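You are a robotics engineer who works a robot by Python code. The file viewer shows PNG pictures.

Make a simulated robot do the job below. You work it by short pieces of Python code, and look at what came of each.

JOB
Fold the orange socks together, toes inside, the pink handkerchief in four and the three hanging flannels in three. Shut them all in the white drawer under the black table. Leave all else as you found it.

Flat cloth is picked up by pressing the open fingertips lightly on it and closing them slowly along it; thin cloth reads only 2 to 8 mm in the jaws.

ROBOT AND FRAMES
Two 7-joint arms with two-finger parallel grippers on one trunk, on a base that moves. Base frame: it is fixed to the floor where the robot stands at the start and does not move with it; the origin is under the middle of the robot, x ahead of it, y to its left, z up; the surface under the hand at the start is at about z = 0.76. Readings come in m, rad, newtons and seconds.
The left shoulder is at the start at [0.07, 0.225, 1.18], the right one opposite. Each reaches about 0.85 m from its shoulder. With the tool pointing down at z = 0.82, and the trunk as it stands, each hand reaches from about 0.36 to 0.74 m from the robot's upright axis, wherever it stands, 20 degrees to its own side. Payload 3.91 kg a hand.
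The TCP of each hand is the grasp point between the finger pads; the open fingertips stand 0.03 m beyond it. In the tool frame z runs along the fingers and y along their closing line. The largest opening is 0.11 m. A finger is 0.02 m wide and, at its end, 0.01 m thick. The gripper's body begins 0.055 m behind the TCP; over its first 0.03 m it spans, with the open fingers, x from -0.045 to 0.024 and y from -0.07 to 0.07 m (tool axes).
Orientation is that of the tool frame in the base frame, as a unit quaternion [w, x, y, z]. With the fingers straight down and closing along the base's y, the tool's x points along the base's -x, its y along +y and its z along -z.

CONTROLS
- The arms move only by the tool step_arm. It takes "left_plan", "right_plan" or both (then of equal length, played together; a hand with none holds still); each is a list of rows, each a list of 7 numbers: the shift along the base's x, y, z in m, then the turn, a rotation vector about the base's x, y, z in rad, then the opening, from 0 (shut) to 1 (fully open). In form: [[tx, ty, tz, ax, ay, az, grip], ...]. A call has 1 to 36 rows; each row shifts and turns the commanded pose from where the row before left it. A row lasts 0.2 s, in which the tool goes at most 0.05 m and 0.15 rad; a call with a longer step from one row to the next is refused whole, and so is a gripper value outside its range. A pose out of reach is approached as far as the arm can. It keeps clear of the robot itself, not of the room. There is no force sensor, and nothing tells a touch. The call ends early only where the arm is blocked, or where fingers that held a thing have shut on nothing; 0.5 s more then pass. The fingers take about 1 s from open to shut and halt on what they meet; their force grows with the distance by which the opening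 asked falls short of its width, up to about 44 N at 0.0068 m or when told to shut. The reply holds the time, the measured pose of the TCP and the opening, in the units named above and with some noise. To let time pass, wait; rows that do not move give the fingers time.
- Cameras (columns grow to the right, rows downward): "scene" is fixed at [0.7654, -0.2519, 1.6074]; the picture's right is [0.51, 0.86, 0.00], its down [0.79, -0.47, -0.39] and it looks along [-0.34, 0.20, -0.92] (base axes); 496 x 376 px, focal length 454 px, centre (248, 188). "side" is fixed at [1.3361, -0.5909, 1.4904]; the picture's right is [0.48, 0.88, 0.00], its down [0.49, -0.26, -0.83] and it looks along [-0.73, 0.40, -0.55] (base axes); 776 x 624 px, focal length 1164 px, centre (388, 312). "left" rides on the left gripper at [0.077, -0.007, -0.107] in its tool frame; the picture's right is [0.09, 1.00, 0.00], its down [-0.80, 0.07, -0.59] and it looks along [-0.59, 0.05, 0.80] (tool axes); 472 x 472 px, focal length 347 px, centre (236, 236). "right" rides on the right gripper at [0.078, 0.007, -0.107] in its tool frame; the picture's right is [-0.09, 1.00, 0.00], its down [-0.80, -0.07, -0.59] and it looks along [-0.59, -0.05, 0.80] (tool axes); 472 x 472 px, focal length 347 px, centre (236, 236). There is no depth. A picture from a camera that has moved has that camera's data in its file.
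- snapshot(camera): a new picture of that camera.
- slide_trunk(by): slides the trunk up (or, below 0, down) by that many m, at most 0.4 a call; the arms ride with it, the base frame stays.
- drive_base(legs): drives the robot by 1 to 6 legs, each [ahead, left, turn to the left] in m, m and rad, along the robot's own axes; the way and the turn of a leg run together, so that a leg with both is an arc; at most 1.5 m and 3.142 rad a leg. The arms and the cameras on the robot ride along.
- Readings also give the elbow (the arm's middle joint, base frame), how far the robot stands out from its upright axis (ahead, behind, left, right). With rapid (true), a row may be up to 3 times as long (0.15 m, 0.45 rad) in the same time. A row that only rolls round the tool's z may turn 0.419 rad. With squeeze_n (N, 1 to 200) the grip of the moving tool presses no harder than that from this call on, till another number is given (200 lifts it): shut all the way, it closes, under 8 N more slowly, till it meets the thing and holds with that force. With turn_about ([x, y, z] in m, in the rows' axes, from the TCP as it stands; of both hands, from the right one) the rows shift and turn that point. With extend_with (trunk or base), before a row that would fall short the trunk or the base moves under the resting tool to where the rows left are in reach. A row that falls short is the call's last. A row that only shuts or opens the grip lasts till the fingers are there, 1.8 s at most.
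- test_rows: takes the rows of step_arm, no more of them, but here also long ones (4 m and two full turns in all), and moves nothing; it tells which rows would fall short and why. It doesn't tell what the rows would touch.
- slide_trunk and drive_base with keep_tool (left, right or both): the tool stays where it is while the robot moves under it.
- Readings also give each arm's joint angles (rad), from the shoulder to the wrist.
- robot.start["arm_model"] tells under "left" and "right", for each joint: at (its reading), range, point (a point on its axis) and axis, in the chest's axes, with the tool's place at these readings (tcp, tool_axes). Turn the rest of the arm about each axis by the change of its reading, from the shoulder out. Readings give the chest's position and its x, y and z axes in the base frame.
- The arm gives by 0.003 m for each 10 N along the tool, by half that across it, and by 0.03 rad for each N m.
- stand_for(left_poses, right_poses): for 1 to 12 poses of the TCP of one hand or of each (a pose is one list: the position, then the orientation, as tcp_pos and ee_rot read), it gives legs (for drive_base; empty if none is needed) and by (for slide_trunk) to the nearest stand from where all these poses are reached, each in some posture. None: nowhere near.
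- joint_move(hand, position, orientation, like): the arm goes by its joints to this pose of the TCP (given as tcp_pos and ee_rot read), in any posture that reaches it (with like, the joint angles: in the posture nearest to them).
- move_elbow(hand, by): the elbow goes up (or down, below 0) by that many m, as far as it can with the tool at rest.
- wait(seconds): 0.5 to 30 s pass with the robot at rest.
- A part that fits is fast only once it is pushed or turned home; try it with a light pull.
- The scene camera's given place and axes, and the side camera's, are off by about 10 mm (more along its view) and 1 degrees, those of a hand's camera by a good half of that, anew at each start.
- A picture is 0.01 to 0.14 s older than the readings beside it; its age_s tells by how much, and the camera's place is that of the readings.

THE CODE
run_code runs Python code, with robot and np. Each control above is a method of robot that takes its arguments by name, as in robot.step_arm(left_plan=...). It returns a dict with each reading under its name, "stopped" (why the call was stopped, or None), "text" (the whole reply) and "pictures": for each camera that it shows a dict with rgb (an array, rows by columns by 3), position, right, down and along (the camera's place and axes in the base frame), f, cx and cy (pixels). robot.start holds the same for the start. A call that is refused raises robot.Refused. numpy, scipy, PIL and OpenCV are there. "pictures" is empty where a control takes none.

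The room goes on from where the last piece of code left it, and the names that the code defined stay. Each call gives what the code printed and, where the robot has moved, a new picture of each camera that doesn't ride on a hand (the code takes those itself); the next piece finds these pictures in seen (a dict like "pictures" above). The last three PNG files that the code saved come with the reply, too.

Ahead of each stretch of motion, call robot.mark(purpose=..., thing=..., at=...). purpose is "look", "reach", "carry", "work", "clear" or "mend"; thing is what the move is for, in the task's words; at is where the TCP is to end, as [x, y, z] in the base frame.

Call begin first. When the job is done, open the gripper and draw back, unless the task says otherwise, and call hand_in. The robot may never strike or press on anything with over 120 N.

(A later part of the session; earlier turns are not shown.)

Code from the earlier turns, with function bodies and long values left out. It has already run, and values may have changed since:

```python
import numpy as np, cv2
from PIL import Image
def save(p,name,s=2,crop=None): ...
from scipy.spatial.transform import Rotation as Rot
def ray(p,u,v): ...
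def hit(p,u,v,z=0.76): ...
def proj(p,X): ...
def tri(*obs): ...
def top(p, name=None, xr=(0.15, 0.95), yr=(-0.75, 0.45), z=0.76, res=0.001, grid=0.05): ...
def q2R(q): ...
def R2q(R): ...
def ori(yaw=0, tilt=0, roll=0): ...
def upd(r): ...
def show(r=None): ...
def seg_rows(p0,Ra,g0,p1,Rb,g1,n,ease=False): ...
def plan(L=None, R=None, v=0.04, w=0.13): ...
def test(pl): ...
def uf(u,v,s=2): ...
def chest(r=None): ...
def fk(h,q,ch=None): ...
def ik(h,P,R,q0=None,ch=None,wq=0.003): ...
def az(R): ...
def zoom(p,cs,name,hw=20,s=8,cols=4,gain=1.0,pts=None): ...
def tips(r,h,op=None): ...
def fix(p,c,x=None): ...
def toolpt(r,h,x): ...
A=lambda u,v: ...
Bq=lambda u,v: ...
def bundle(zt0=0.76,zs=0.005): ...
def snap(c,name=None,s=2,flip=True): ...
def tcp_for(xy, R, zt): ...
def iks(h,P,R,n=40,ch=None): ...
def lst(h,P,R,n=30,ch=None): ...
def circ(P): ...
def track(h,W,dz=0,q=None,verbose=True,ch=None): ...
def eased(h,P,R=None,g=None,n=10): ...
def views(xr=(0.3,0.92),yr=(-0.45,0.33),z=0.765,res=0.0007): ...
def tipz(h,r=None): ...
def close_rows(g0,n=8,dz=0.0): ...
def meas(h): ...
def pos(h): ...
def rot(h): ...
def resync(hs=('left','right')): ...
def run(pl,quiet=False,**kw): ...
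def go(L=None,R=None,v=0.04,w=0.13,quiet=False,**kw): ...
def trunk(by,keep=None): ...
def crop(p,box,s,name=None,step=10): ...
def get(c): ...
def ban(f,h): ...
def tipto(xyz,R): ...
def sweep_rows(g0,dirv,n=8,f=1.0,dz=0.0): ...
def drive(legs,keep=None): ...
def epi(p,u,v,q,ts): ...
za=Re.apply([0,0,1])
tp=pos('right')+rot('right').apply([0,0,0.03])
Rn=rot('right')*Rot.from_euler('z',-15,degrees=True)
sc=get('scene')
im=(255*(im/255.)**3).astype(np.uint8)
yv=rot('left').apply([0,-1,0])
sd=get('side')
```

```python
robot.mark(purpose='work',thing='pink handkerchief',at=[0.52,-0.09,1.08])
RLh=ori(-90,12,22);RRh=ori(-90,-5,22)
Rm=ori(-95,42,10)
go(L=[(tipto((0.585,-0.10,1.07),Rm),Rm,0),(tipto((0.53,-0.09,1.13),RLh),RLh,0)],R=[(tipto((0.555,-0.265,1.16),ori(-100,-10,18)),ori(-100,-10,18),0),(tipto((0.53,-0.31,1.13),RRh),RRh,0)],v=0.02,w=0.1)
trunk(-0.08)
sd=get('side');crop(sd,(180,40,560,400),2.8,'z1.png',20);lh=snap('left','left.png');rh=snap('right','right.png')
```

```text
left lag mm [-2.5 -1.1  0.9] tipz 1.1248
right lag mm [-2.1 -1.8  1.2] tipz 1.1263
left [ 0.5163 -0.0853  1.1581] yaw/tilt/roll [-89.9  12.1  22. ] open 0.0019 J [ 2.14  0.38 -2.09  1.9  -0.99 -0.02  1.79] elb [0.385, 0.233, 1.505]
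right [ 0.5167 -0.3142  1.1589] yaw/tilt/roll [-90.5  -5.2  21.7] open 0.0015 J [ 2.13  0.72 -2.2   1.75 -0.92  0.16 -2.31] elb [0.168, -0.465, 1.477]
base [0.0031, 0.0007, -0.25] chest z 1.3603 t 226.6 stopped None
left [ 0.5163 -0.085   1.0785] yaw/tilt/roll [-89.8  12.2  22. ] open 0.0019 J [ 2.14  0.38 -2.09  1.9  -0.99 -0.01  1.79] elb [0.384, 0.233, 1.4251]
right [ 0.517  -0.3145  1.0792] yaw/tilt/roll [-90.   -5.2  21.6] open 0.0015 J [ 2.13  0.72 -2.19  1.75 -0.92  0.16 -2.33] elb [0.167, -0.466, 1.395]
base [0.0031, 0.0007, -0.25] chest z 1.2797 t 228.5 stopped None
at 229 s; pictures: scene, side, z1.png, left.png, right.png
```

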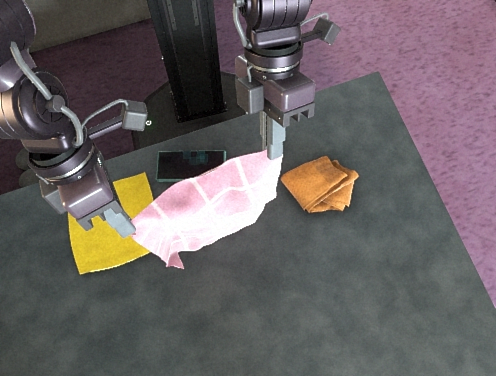

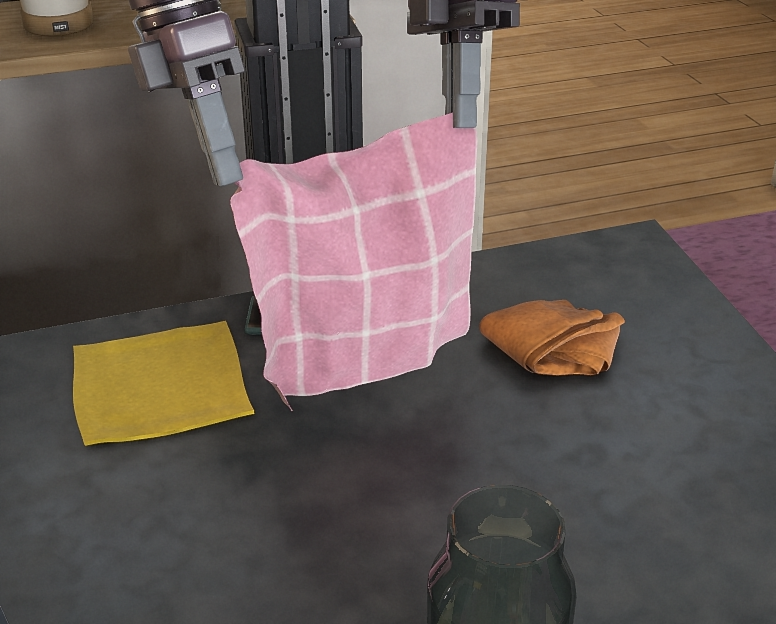

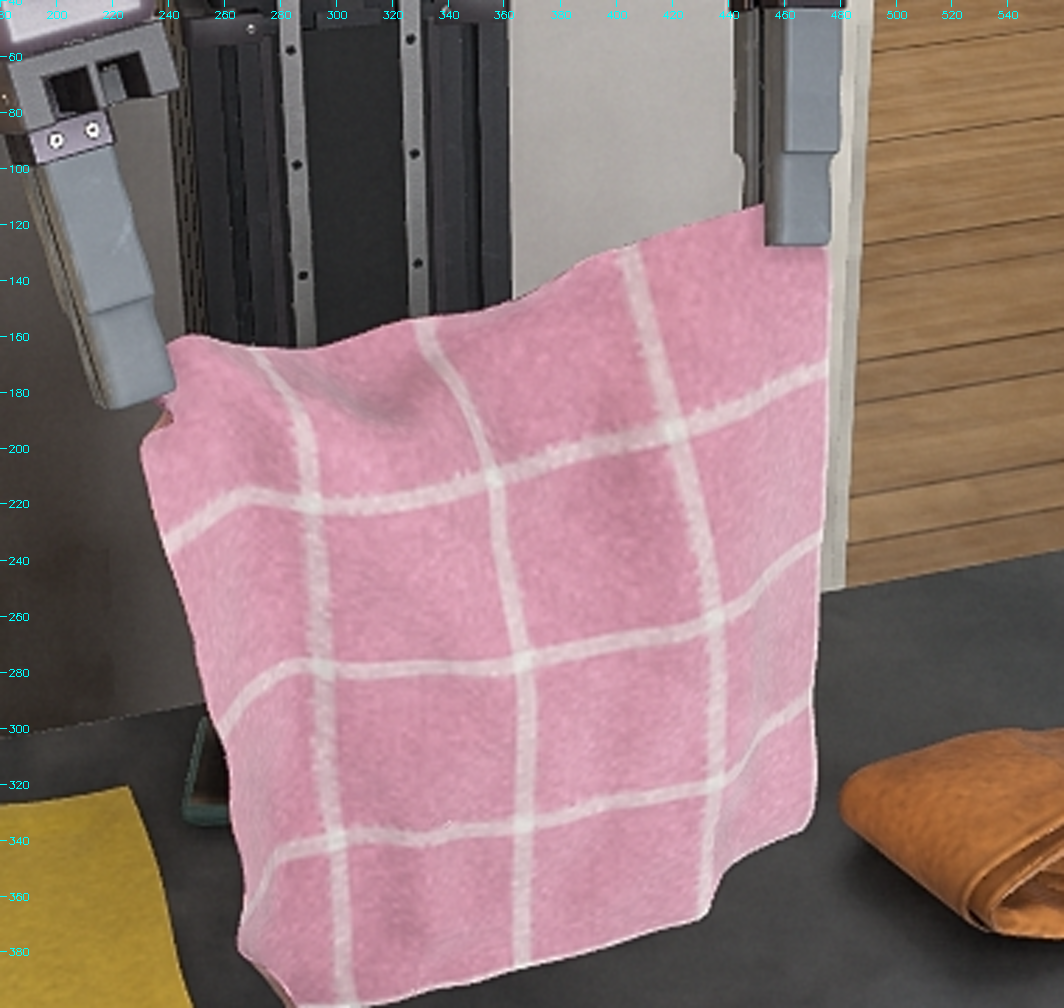

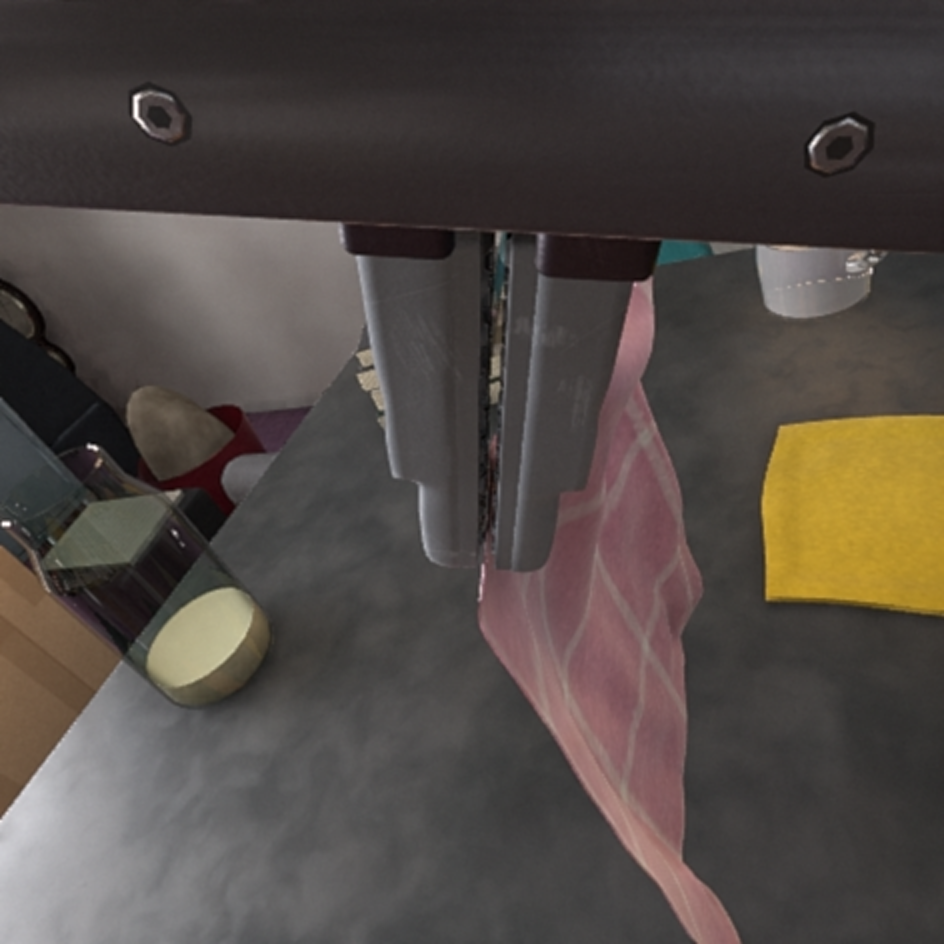

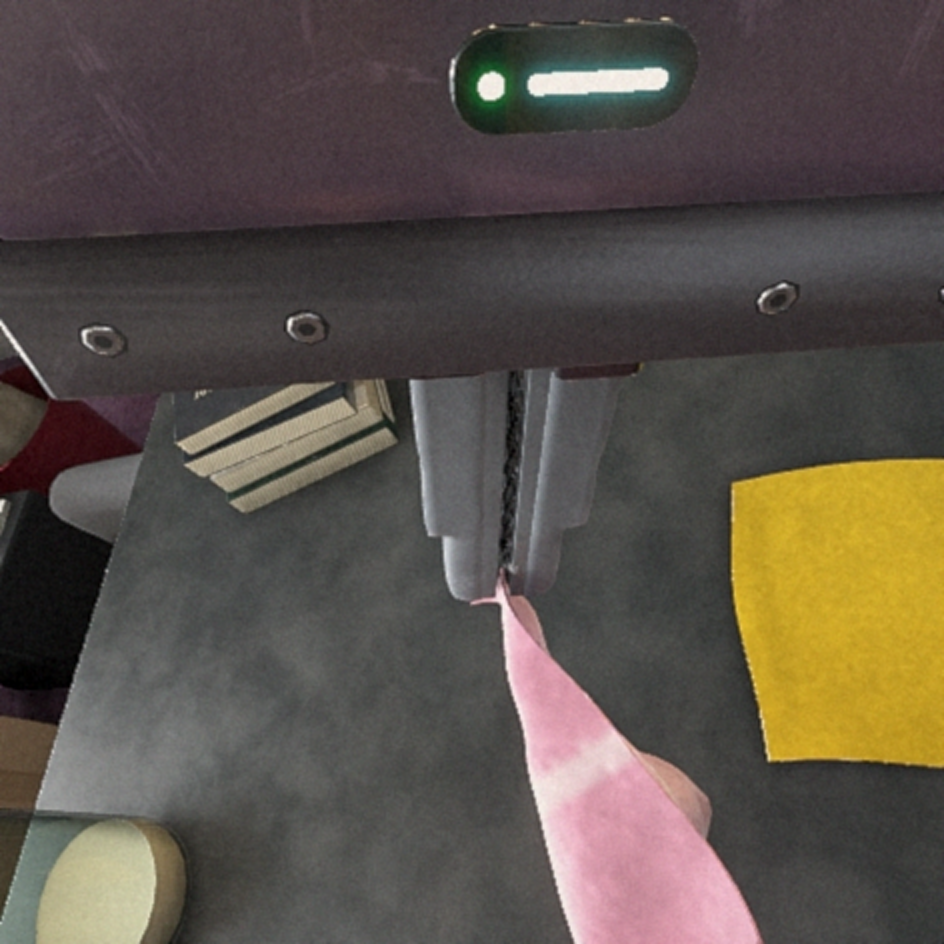

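```python
sc=get('scene');sd=get('side')
im=crop(sc,(120,135,300,285),6);im=(255*(im/255.)**3).astype(np.uint8);Image.fromarray(im).save('z2.png');crop(sd,(240,280,490,430),4.5,'z1.png',20);
print(tri((sd,291,411),(sc,184,269)),tri((sd,265,378),(sc,167,266)))
for uv in [(302,396),(367,384),(431,367),(469,335)]:
    o_,d_=ray(sd,*uv);print(uv,[(o_+d_*((z-o_[2])/d_[2])).round(3).tolist() for z in(0.78,0.79,0.80)])
```

```text
(array([ 0.54566491, -0.27590342,  0.8092961 ]), [array([0.9, 0.1]), array([-0.5, -0. ])]) (array([ 0.53823684, -0.29745105,  0.85084068]), [array([-0.1, -0. ]), array([0.1, 0. ])])
(302, 396) [[0.494, -0.244, 0.78], [0.506, -0.249, 0.79], [0.518, -0.254, 0.8]]
(367, 384) [[0.507, -0.178, 0.78], [0.519, -0.184, 0.79], [0.53, -0.189, 0.8]]
(431, 367) [[0.512, -0.107, 0.78], [0.524, -0.113, 0.79], [0.535, -0.12, 0.8]]
(469, 335) [[0.481, -0.043, 0.78], [0.493, -0.05, 0.79], [0.505, -0.058, 0.8]]
at 229 s; pictures: z2.png, z1.png
```

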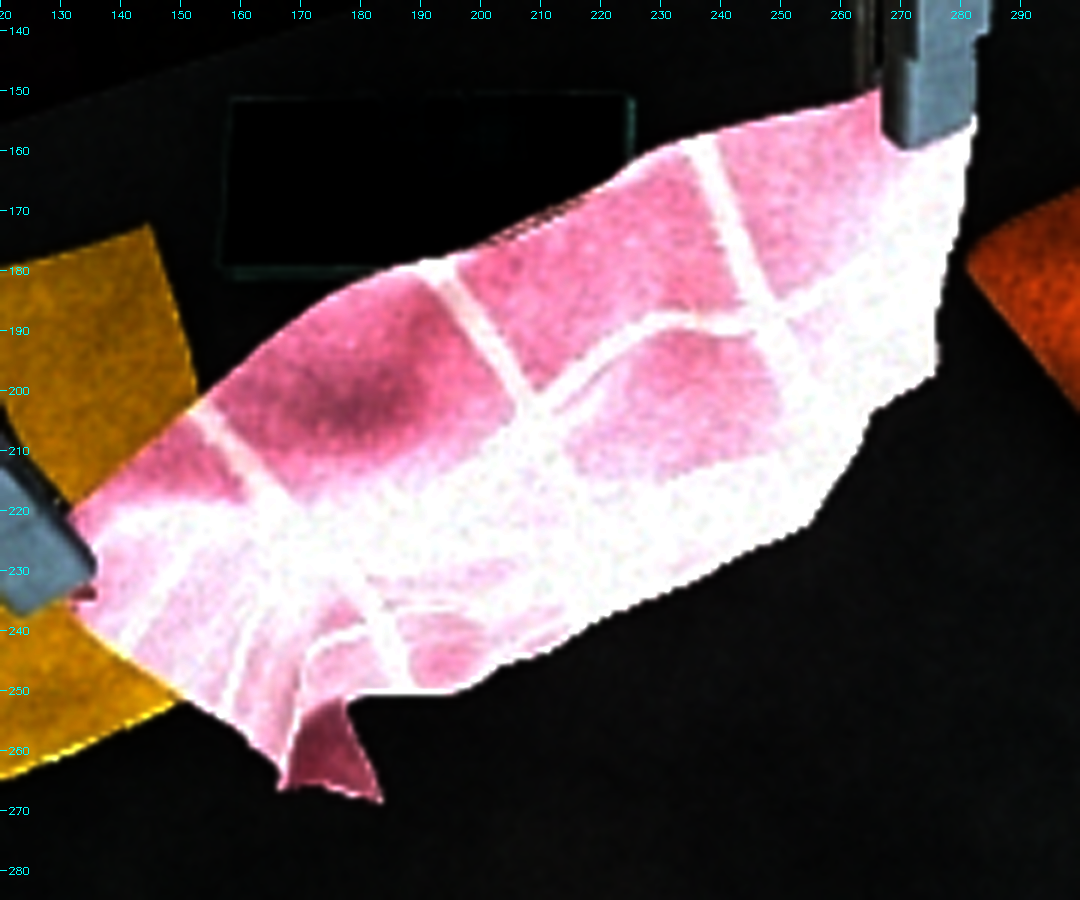

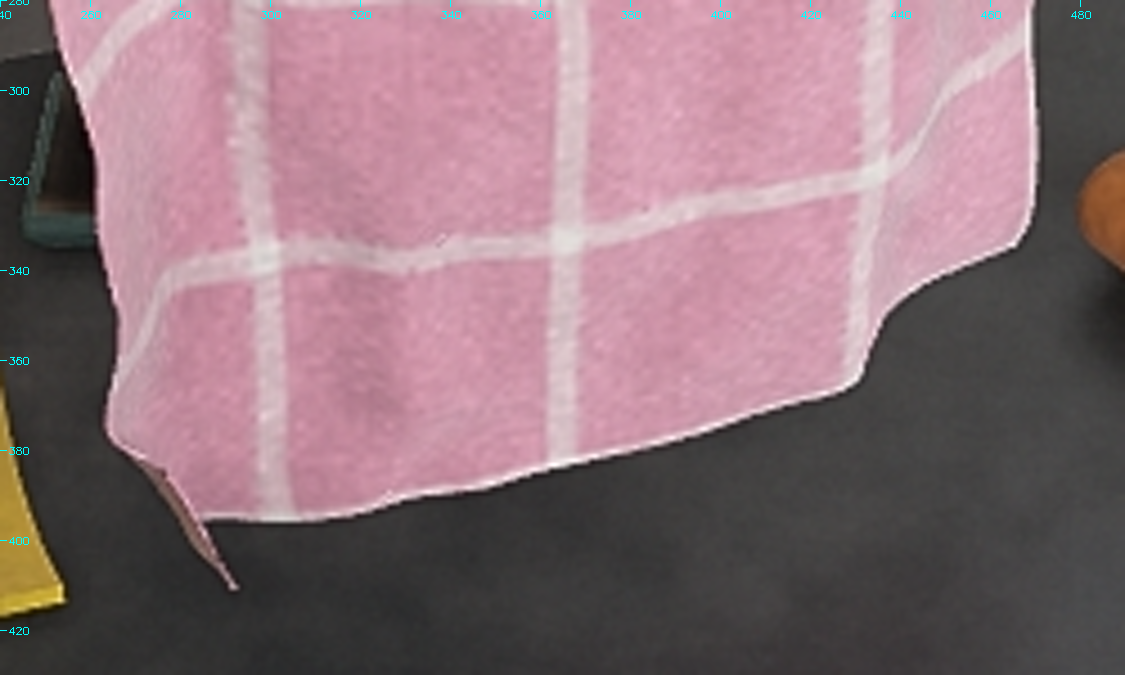

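```python
def tipof(h): return pos(h)+rot(h).apply([0,0,0.03])
def both(path,yl,yr,RLf=None,RRf=None,v=0.015,**kw):
    # path rows: (x, dy, z[, roll])
    L_=[];R_=[]
    for p in path:
        RL_=RLf(p) if RLf else rot('left');RR_=RRf(p) if RRf else rot('right')
        L_.append((tipto((p[0],yl+p[1],p[2]),RL_),RL_,0));R_.append((tipto((p[0],yr+p[1],p[2]),RR_),RR_,0))
    return go(L=L_,R=R_,v=v,**kw)
print(tipof('left'),tipof('right'))
yl,yr=-0.085,-0.318
both([(0.522,-0.04,1.025),(0.522,-0.045,1.0),(0.528,0.0,0.995),(0.55,0.02,0.99),(0.58,0.01,0.975)],yl,yr,v=0.012)
sc=get('scene');sd=get('side');crop(sd,(200,160,560,460),3,'z1.png',20);rh=snap('right','right.png')
```

```text
[ 0.52756959 -0.09083394  1.05131615] [ 0.52805241 -0.31197319  1.05142484]
left lag mm [ 1.4  0.6 -0.7] tipz 0.9682
right lag mm [ 1.1  1.1 -1. ] tipz 0.9692
left [ 0.5701 -0.0686  1.0015] yaw/tilt/roll [-89.8  12.2  22. ] open 0.0019 J [ 1.94  0.4  -2.17  1.72 -0.87 -0.12  1.59] elb [0.408, 0.235, 1.37]
right [ 0.57   -0.3094  1.0018] yaw/tilt/roll [-90.   -4.9  21.9] open 0.0015 J [ 1.87  0.58 -2.15  1.49 -0.82  0.1  -2.41] elb [0.22, -0.442, 1.347]
base [0.0031, 0.0007, -0.25] chest z 1.2791 t 233.9 stopped None
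at 234 s; pictures: scene, side, z1.png, right.png
```

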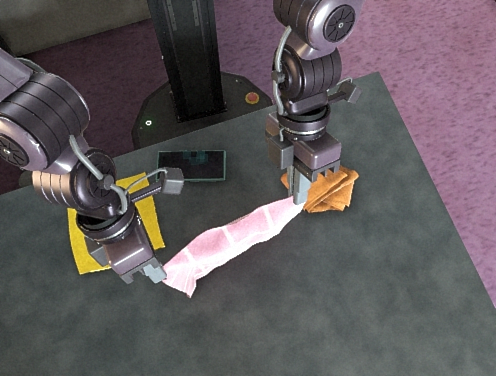

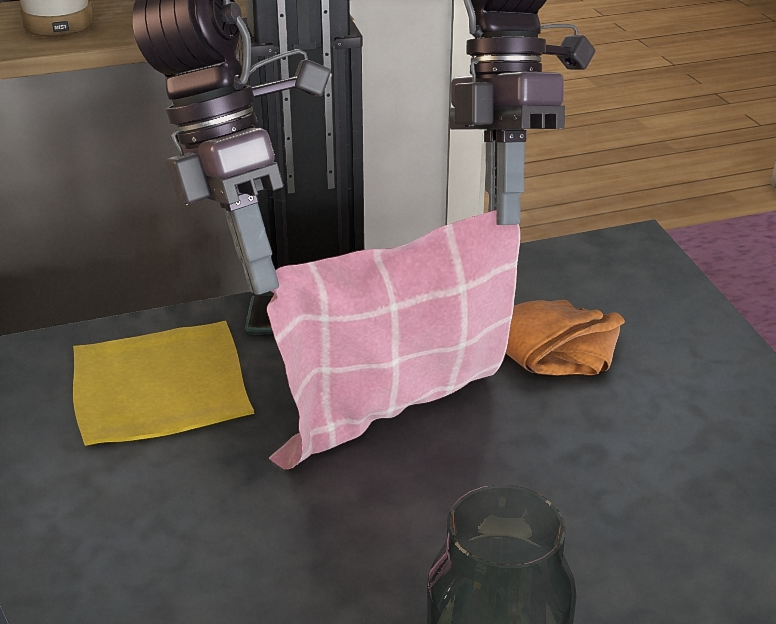

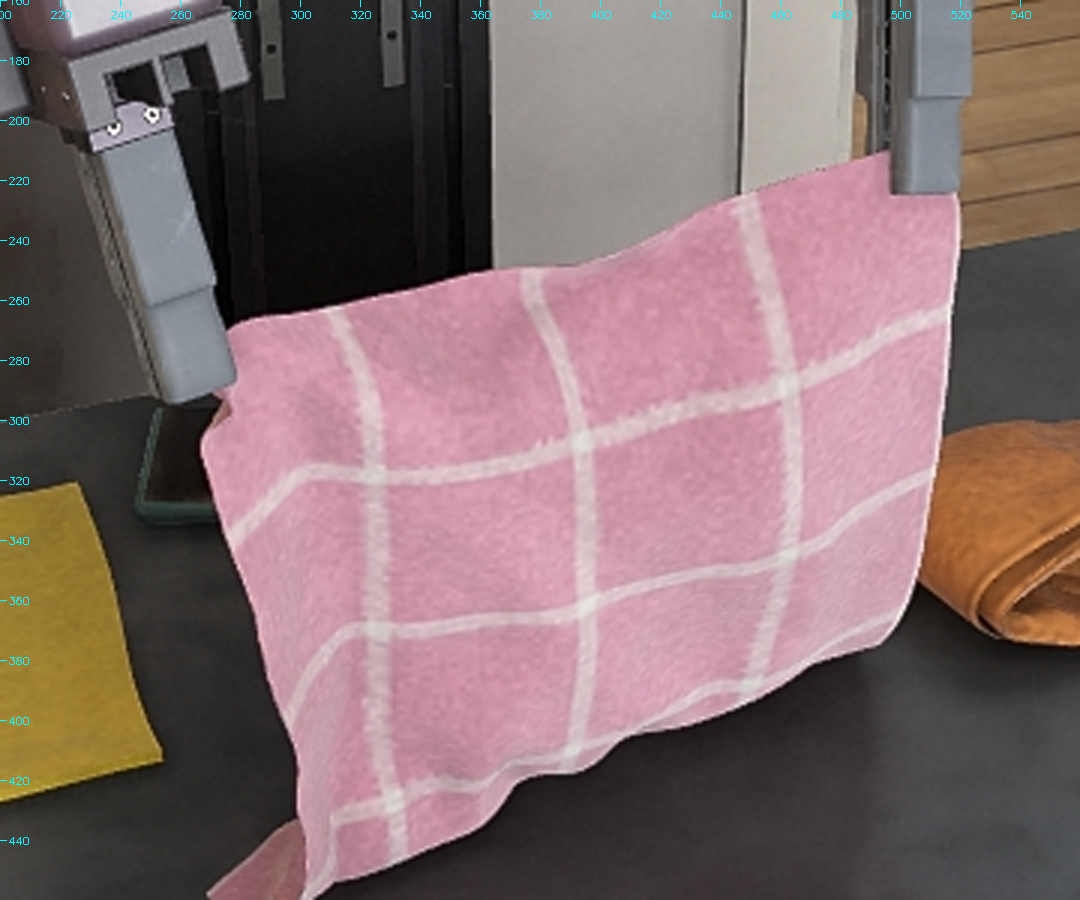

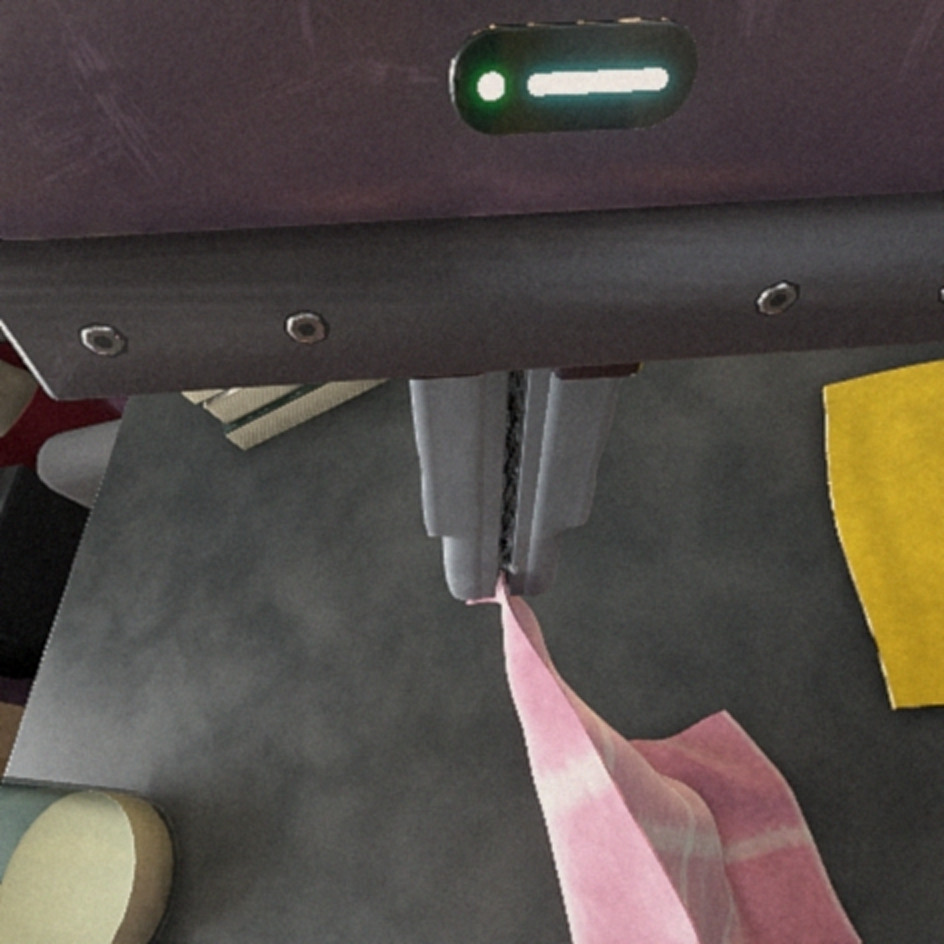

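```python
print('E',hit(rh,*uf(724,711),0.763))
both([(0.63,0.005,0.935),(0.675,0.005,0.885)],yl,yr,v=0.015)
rh=snap('right','right.png');lh=snap('left','left.png');top(get('scene'),'t1.png',xr=(0.42,0.78),yr=(-0.42,0.02),z=0.762,res=0.0005);
```

```text
E [ 0.54707617 -0.30068119  0.763     ]
left lag mm [ 1.6  0.2 -0.5] tipz 0.8784
right lag mm [ 1.3  0.  -1.1] tipz 0.8791
left [ 0.6653 -0.074   0.9117] yaw/tilt/roll [-89.8  12.2  22. ] open 0.0019 J [ 1.63  0.28 -2.14  1.19 -0.74 -0.05  1.28] elb [0.424, 0.194, 1.285]
right [ 0.6652 -0.3155  0.9117] yaw/tilt/roll [-90.   -4.9  21.9] open 0.0015 J [ 1.57  0.21 -2.22  0.78 -0.67  0.32 -2.54] elb [0.289, -0.353, 1.266]
base [0.0031, 0.0007, -0.25] chest z 1.2788 t 237.4 stopped None
at 237 s; pictures: scene, side, right.png, left.png, t1.png
```

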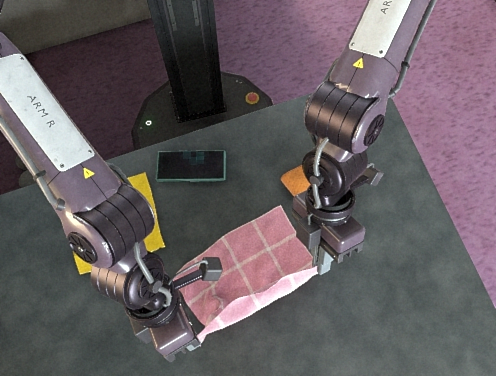

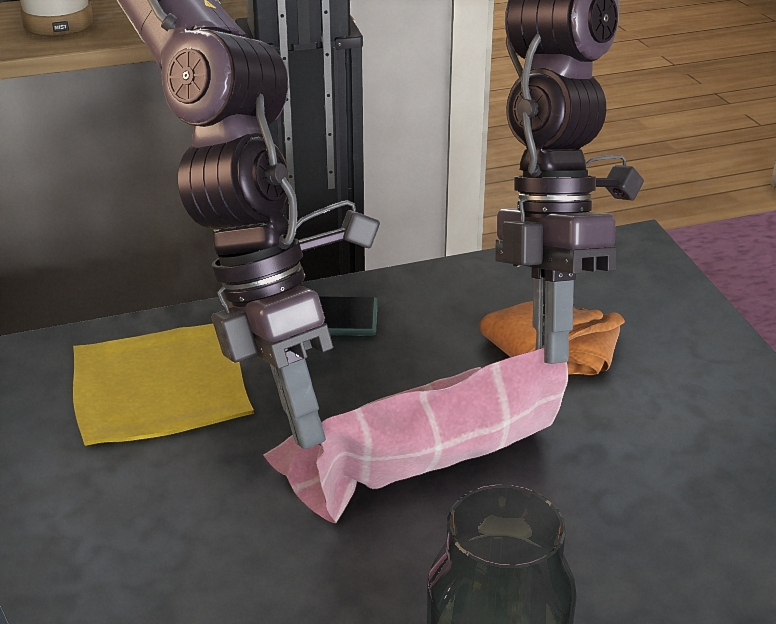

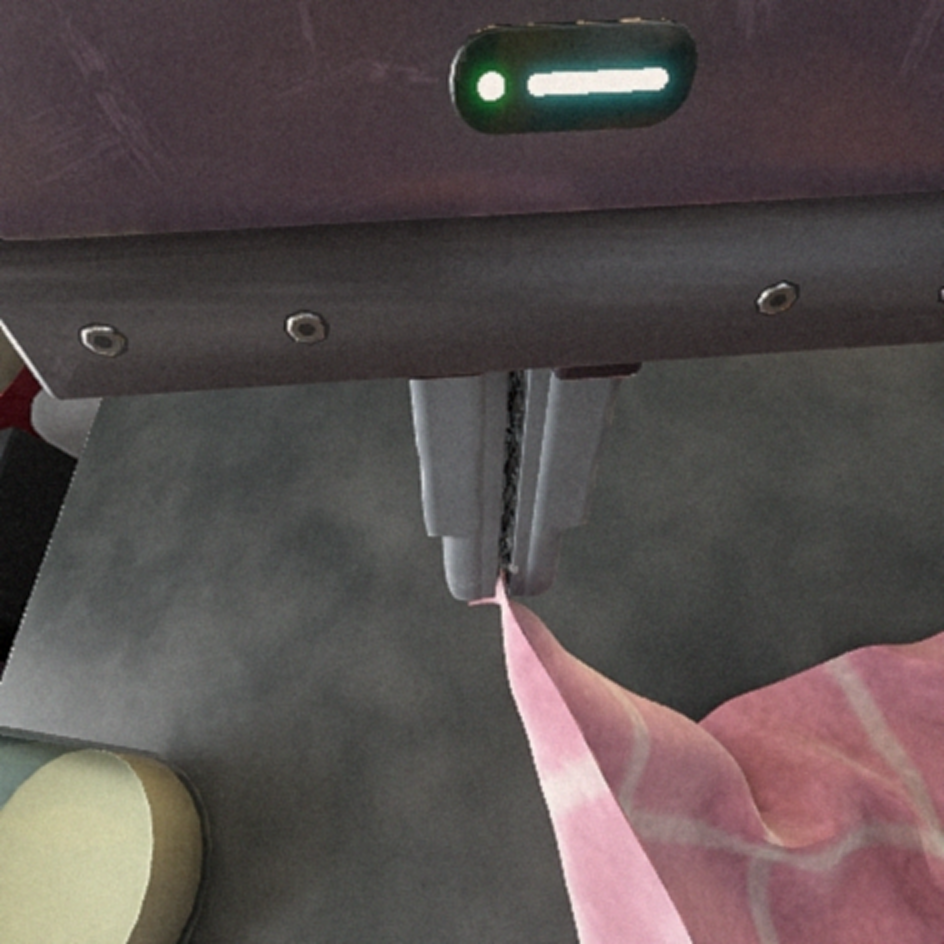

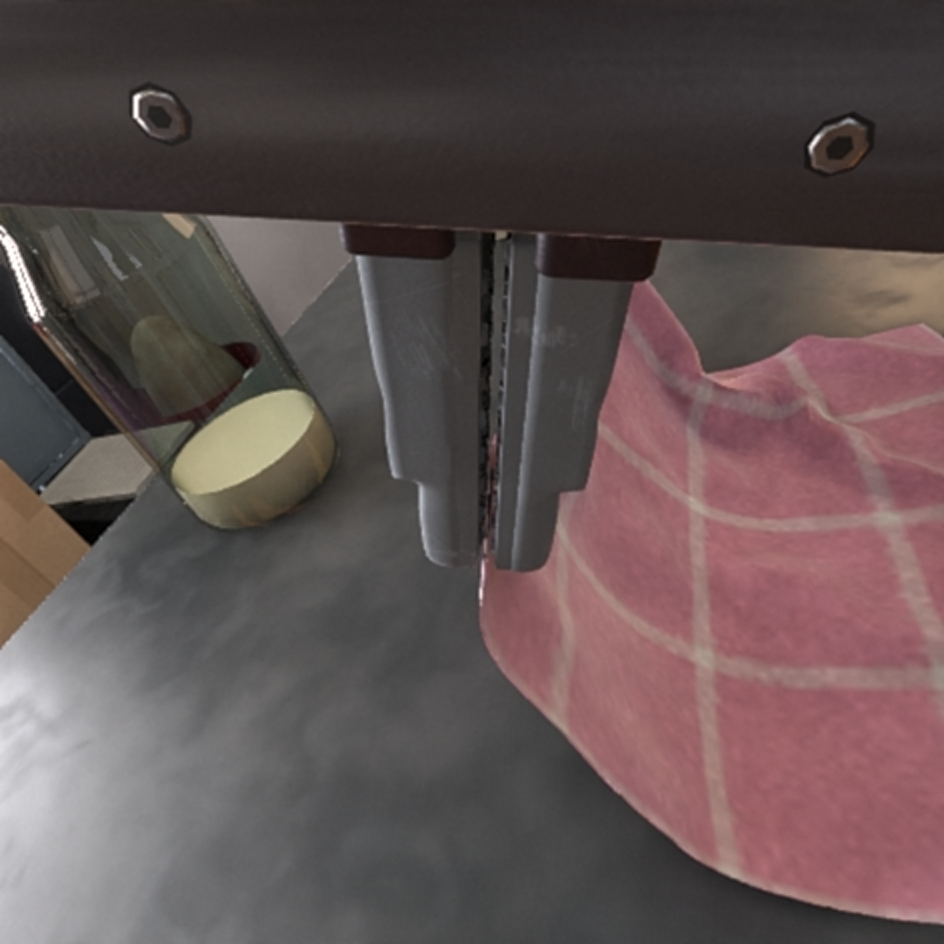

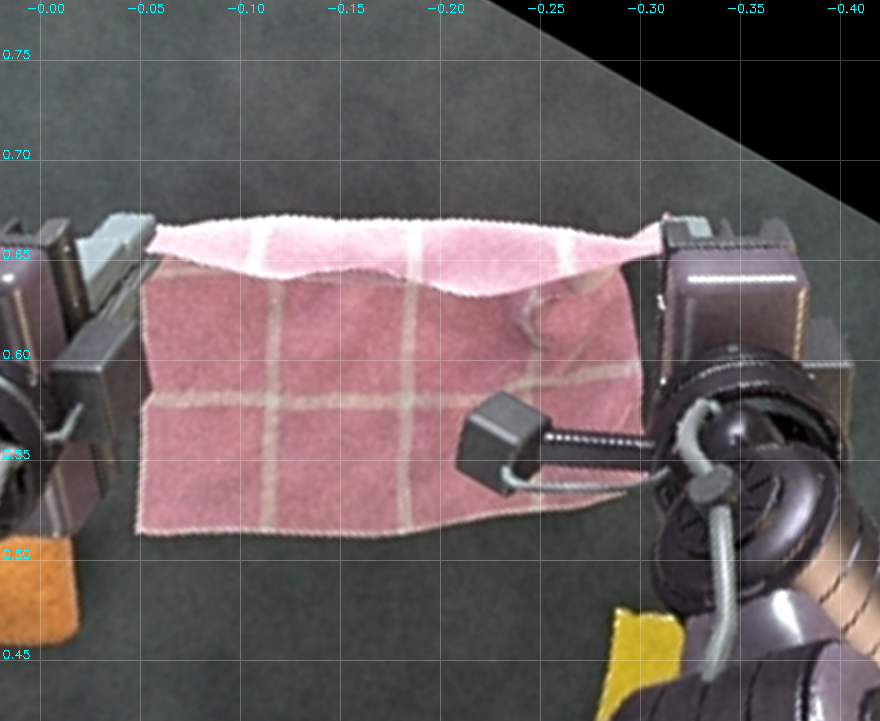

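```python
yr=-0.322
both([(0.702,0.003,0.895)],yl,yr,v=0.008)
rh=snap('right','right.png');top(get('scene'),'t1.png',xr=(0.42,0.78),yr=(-0.42,0.02),z=0.762,res=0.0005);top(get('side'),'t2.png',xr=(0.42,0.78),yr=(-0.42,0.02),z=0.762,res=0.0005);
```

```text
left lag mm [1.6 0.3 0.1] tipz 0.889
right lag mm [ 0.8  0.4 -0.4] tipz 0.8898
left [ 0.6923 -0.0759  0.9223] yaw/tilt/roll [-89.9  12.2  22. ] open 0.0019 J [ 1.62  0.24 -2.14  1.05 -0.75  0.03  1.23] elb [0.423, 0.1811, 1.283]
right [ 0.6917 -0.3211  0.9224] yaw/tilt/roll [-89.9  -4.9  22. ] open 0.0015 J [ 1.52  0.07 -2.28  0.5  -0.68  0.48 -2.56] elb [0.301, -0.315, 1.25]
base [0.0031, 0.0007, -0.25] chest z 1.2788 t 239.3 stopped None
at 240 s; pictures: scene, side, right.png, t1.png, t2.png
```

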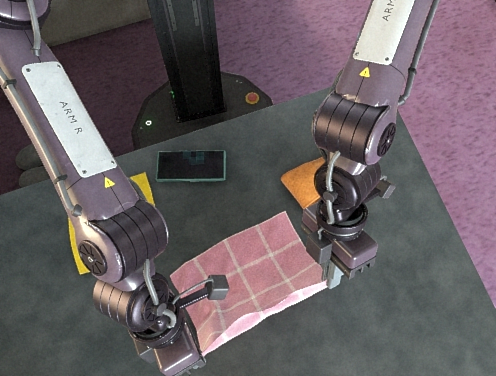

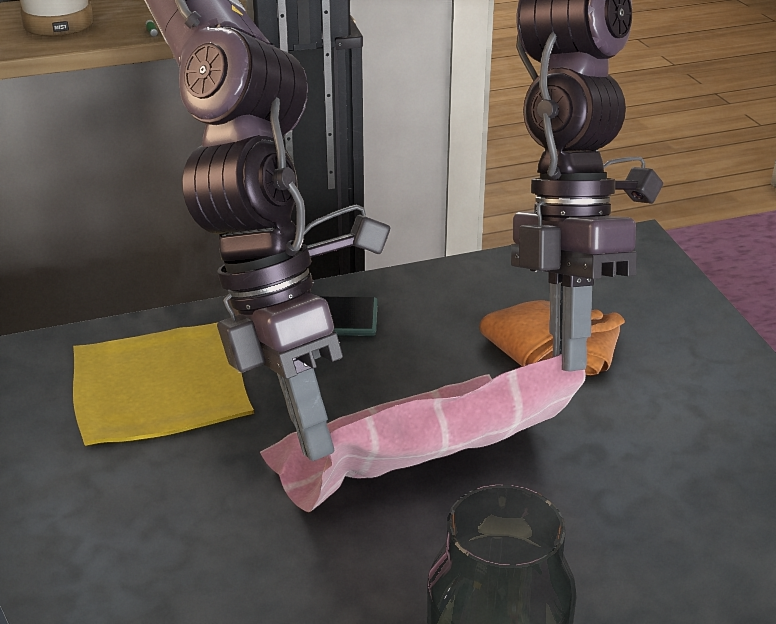

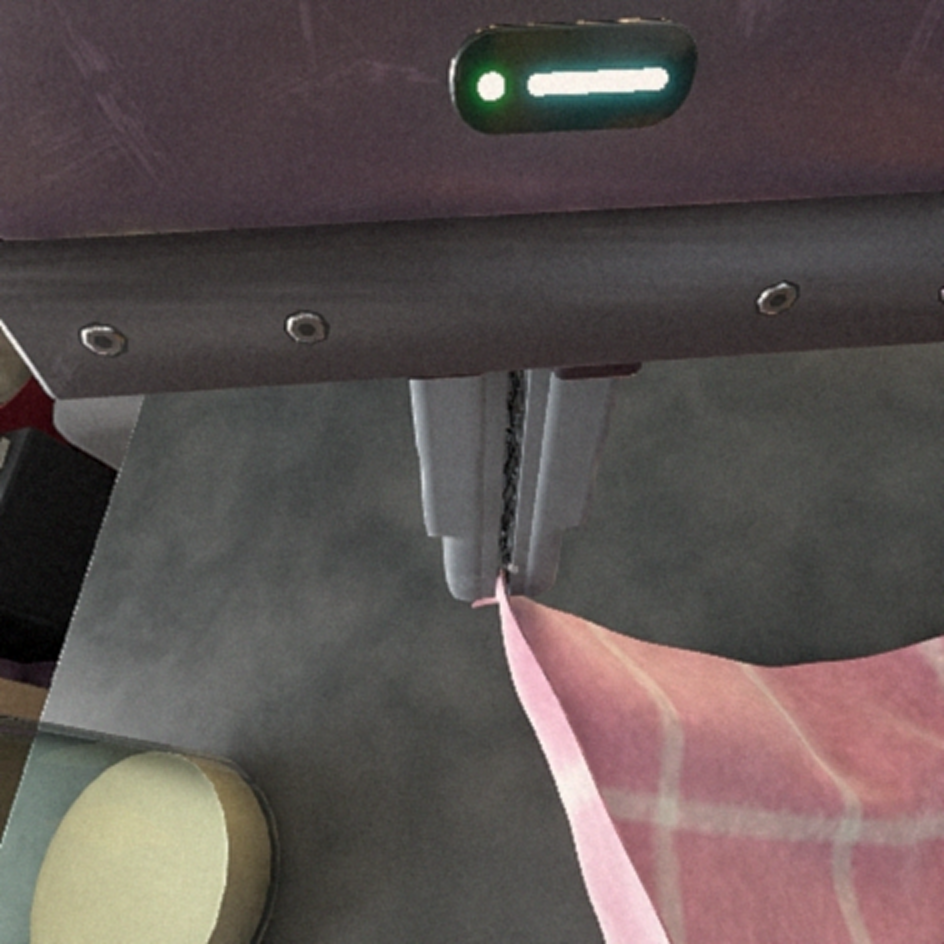

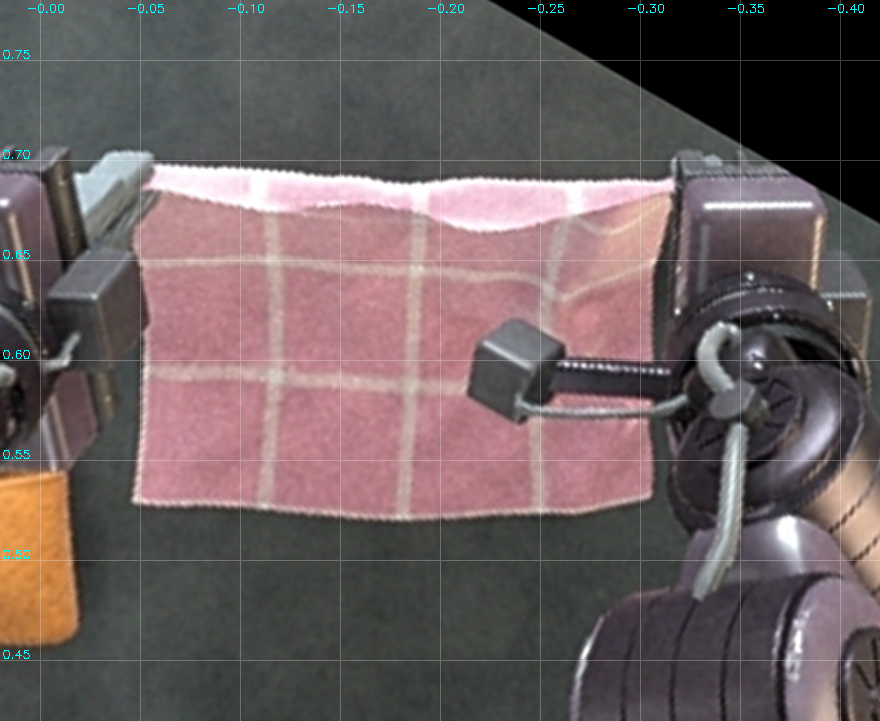

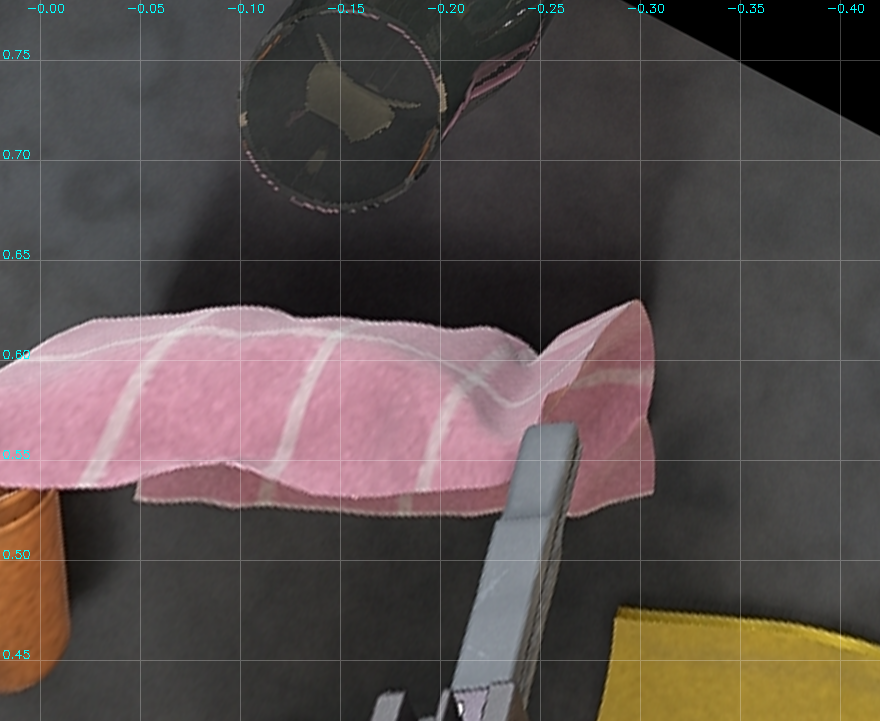

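```python
yl,yr=-0.060,-0.298
path=[(0.672,-0.012,0.872,24),(0.61,-0.003,0.845,29),(0.565,0,0.805,35),(0.541,0,0.778,38)]
both(path,yl,yr,RLf=lambda p:ori(-90,12-(p[3]-22)*0.6,p[3]),RRf=lambda p:ori(-90,-5,p[3]),v=0.013)
rh=snap('right','right.png');top(get('scene'),'t1.png',xr=(0.42,0.78),yr=(-0.42,0.02),z=0.765,res=0.0005);crop(get('side'),(200,300,600,560),3,'z1.png',20);
```

```text
left lag mm [ 1.7 -0.2 -0.4] tipz 0.7706
right lag mm [ 2.   0.7 -0.8] tipz 0.7698
left [ 0.5242 -0.0592  0.8012] yaw/tilt/roll [-90.1   2.1  37.9] open 0.0015 J [ 1.38  0.2  -2.22  1.49 -0.82 -0.8   1.54] elb [0.414, 0.171, 1.211]
right [ 0.5245 -0.2994  0.8008] yaw/tilt/roll [-90.1  -4.7  38. ] open 0.0015 J [ 1.41  0.61 -2.3   1.48 -0.13 -0.39 -2.61] elb [0.215, -0.451, 1.225]
base [0.0031, 0.0007, -0.25] chest z 1.2789 t 244.4 stopped None
at 244 s; pictures: scene, side, right.png, t1.png, z1.png
```

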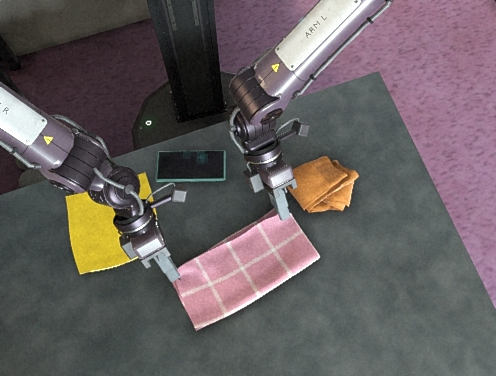

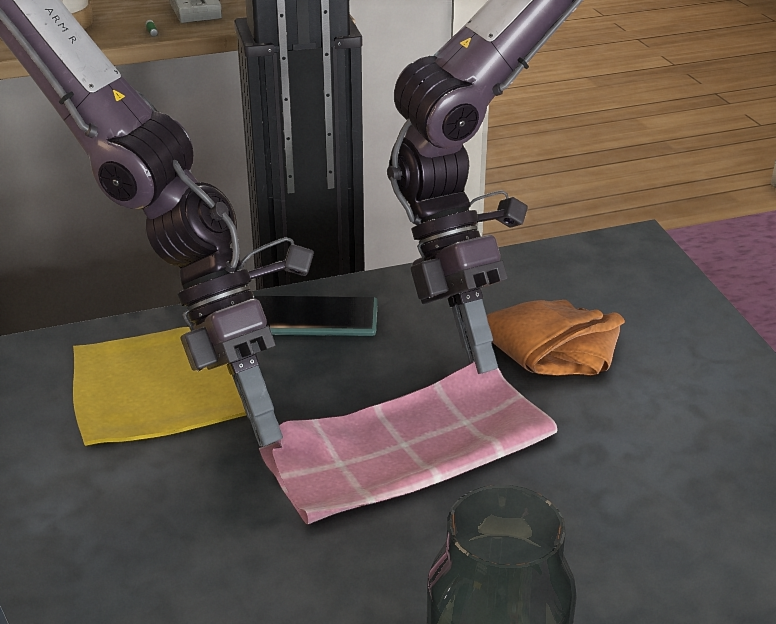

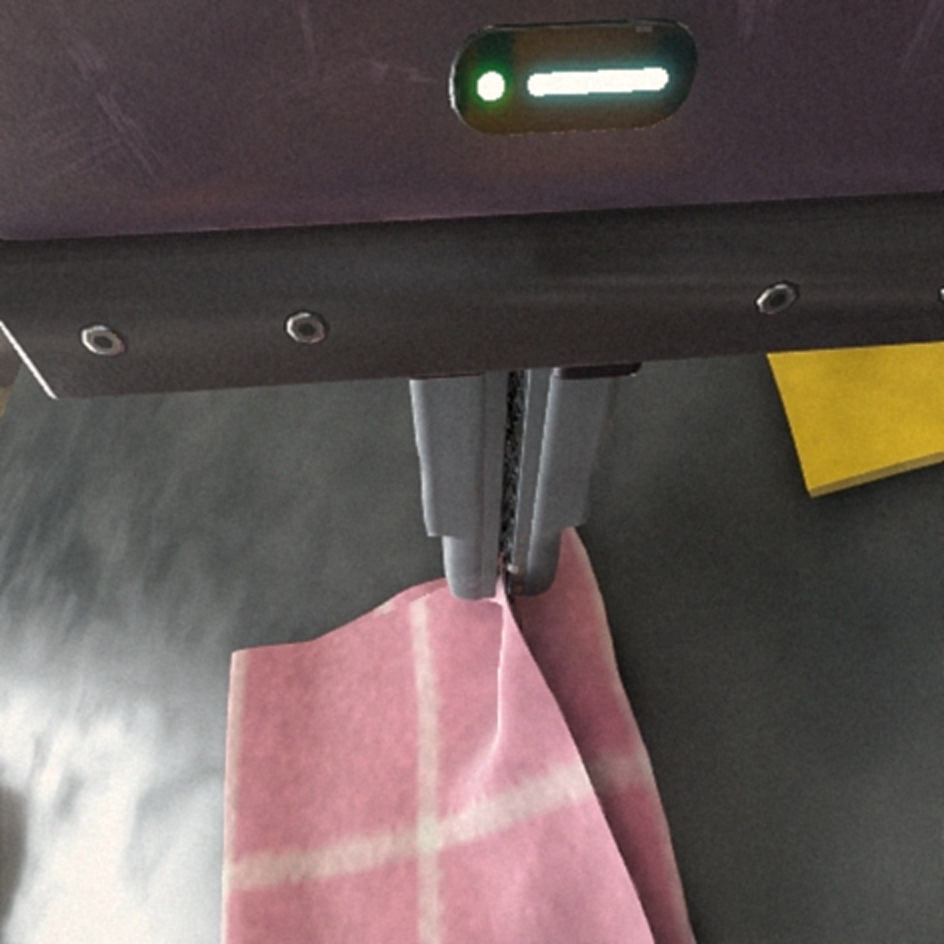

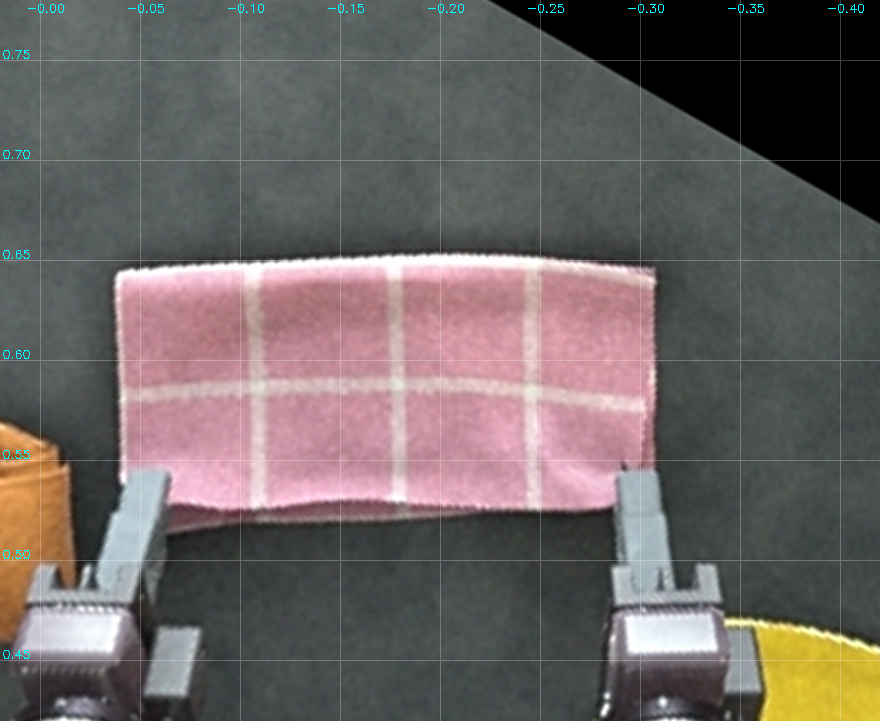

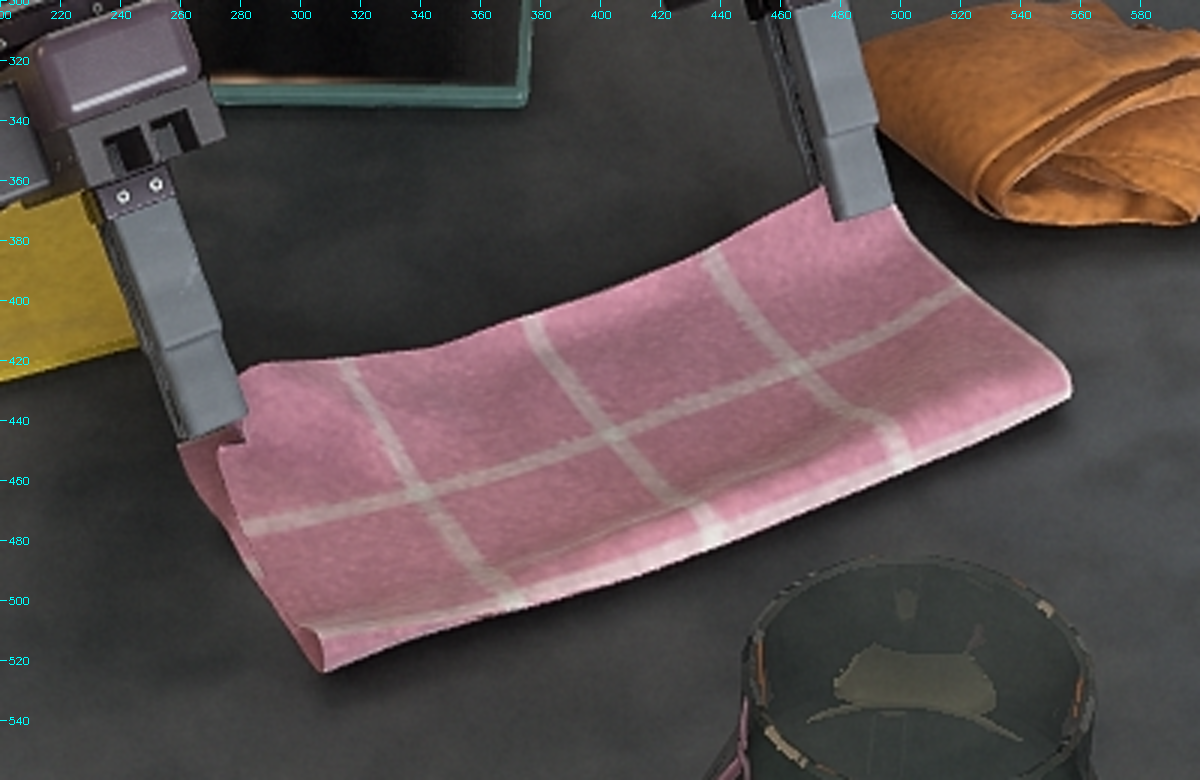

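```python
robot.mark(purpose='clear',thing='pink handkerchief',at=[0.47,-0.06,0.86])
def release(hs,op=0.16,pre=None,back=0.035,upz=0.0,extra=None):
    W={}
    for h in hs:
        p=pos(h)+(np.array(pre[h]) if pre and h in pre else 0);za=rot(h).apply([0,0,1]);q=p-back*za+[0,0,upz]
        W[h]=[(p,None,0,0.006),(p,None,op),(p,None,op),(p,None,op),(p-0.012*za,None,op,0.006),(q,None,op,0.012)]+(extra[h] if extra else [])
    return go(L=W.get('left'),R=W.get('right'))
release(['left','right'],pre={'left':[-0.008,0.002,-0.002],'right':[-0.002,-0.002,-0.002]},back=0.05)
top(get('scene'),'t1.png',xr=(0.42,0.78),yr=(-0.42,0.02),z=0.763,res=0.0005);crop(get('side'),(200,300,600,560),3,'z1.png',20);
```

```text
left lag mm [ 1.7 -0.8 -0.5] tipz 0.8028
right lag mm [ 1.8 -0.1 -0. ] tipz 0.8029
left [ 0.4854 -0.0562  0.8385] yaw/tilt/roll [-90.1   2.1  37.9] open 0.0179 J [ 1.4   0.24 -2.13  1.67 -1.03 -0.88  1.7 ] elb [0.417, 0.1831, 1.2201]
right [ 0.4915 -0.3056  0.8388] yaw/tilt/roll [-90.1  -4.8  38. ] open 0.0175 J [ 1.51  0.75 -2.32  1.7  -0.17 -0.45 -2.63] elb [0.187, -0.479, 1.252]
base [0.0031, 0.0007, -0.25] chest z 1.279 t 247.4 stopped None
at 247 s; pictures: scene, side, t1.png, z1.png
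```

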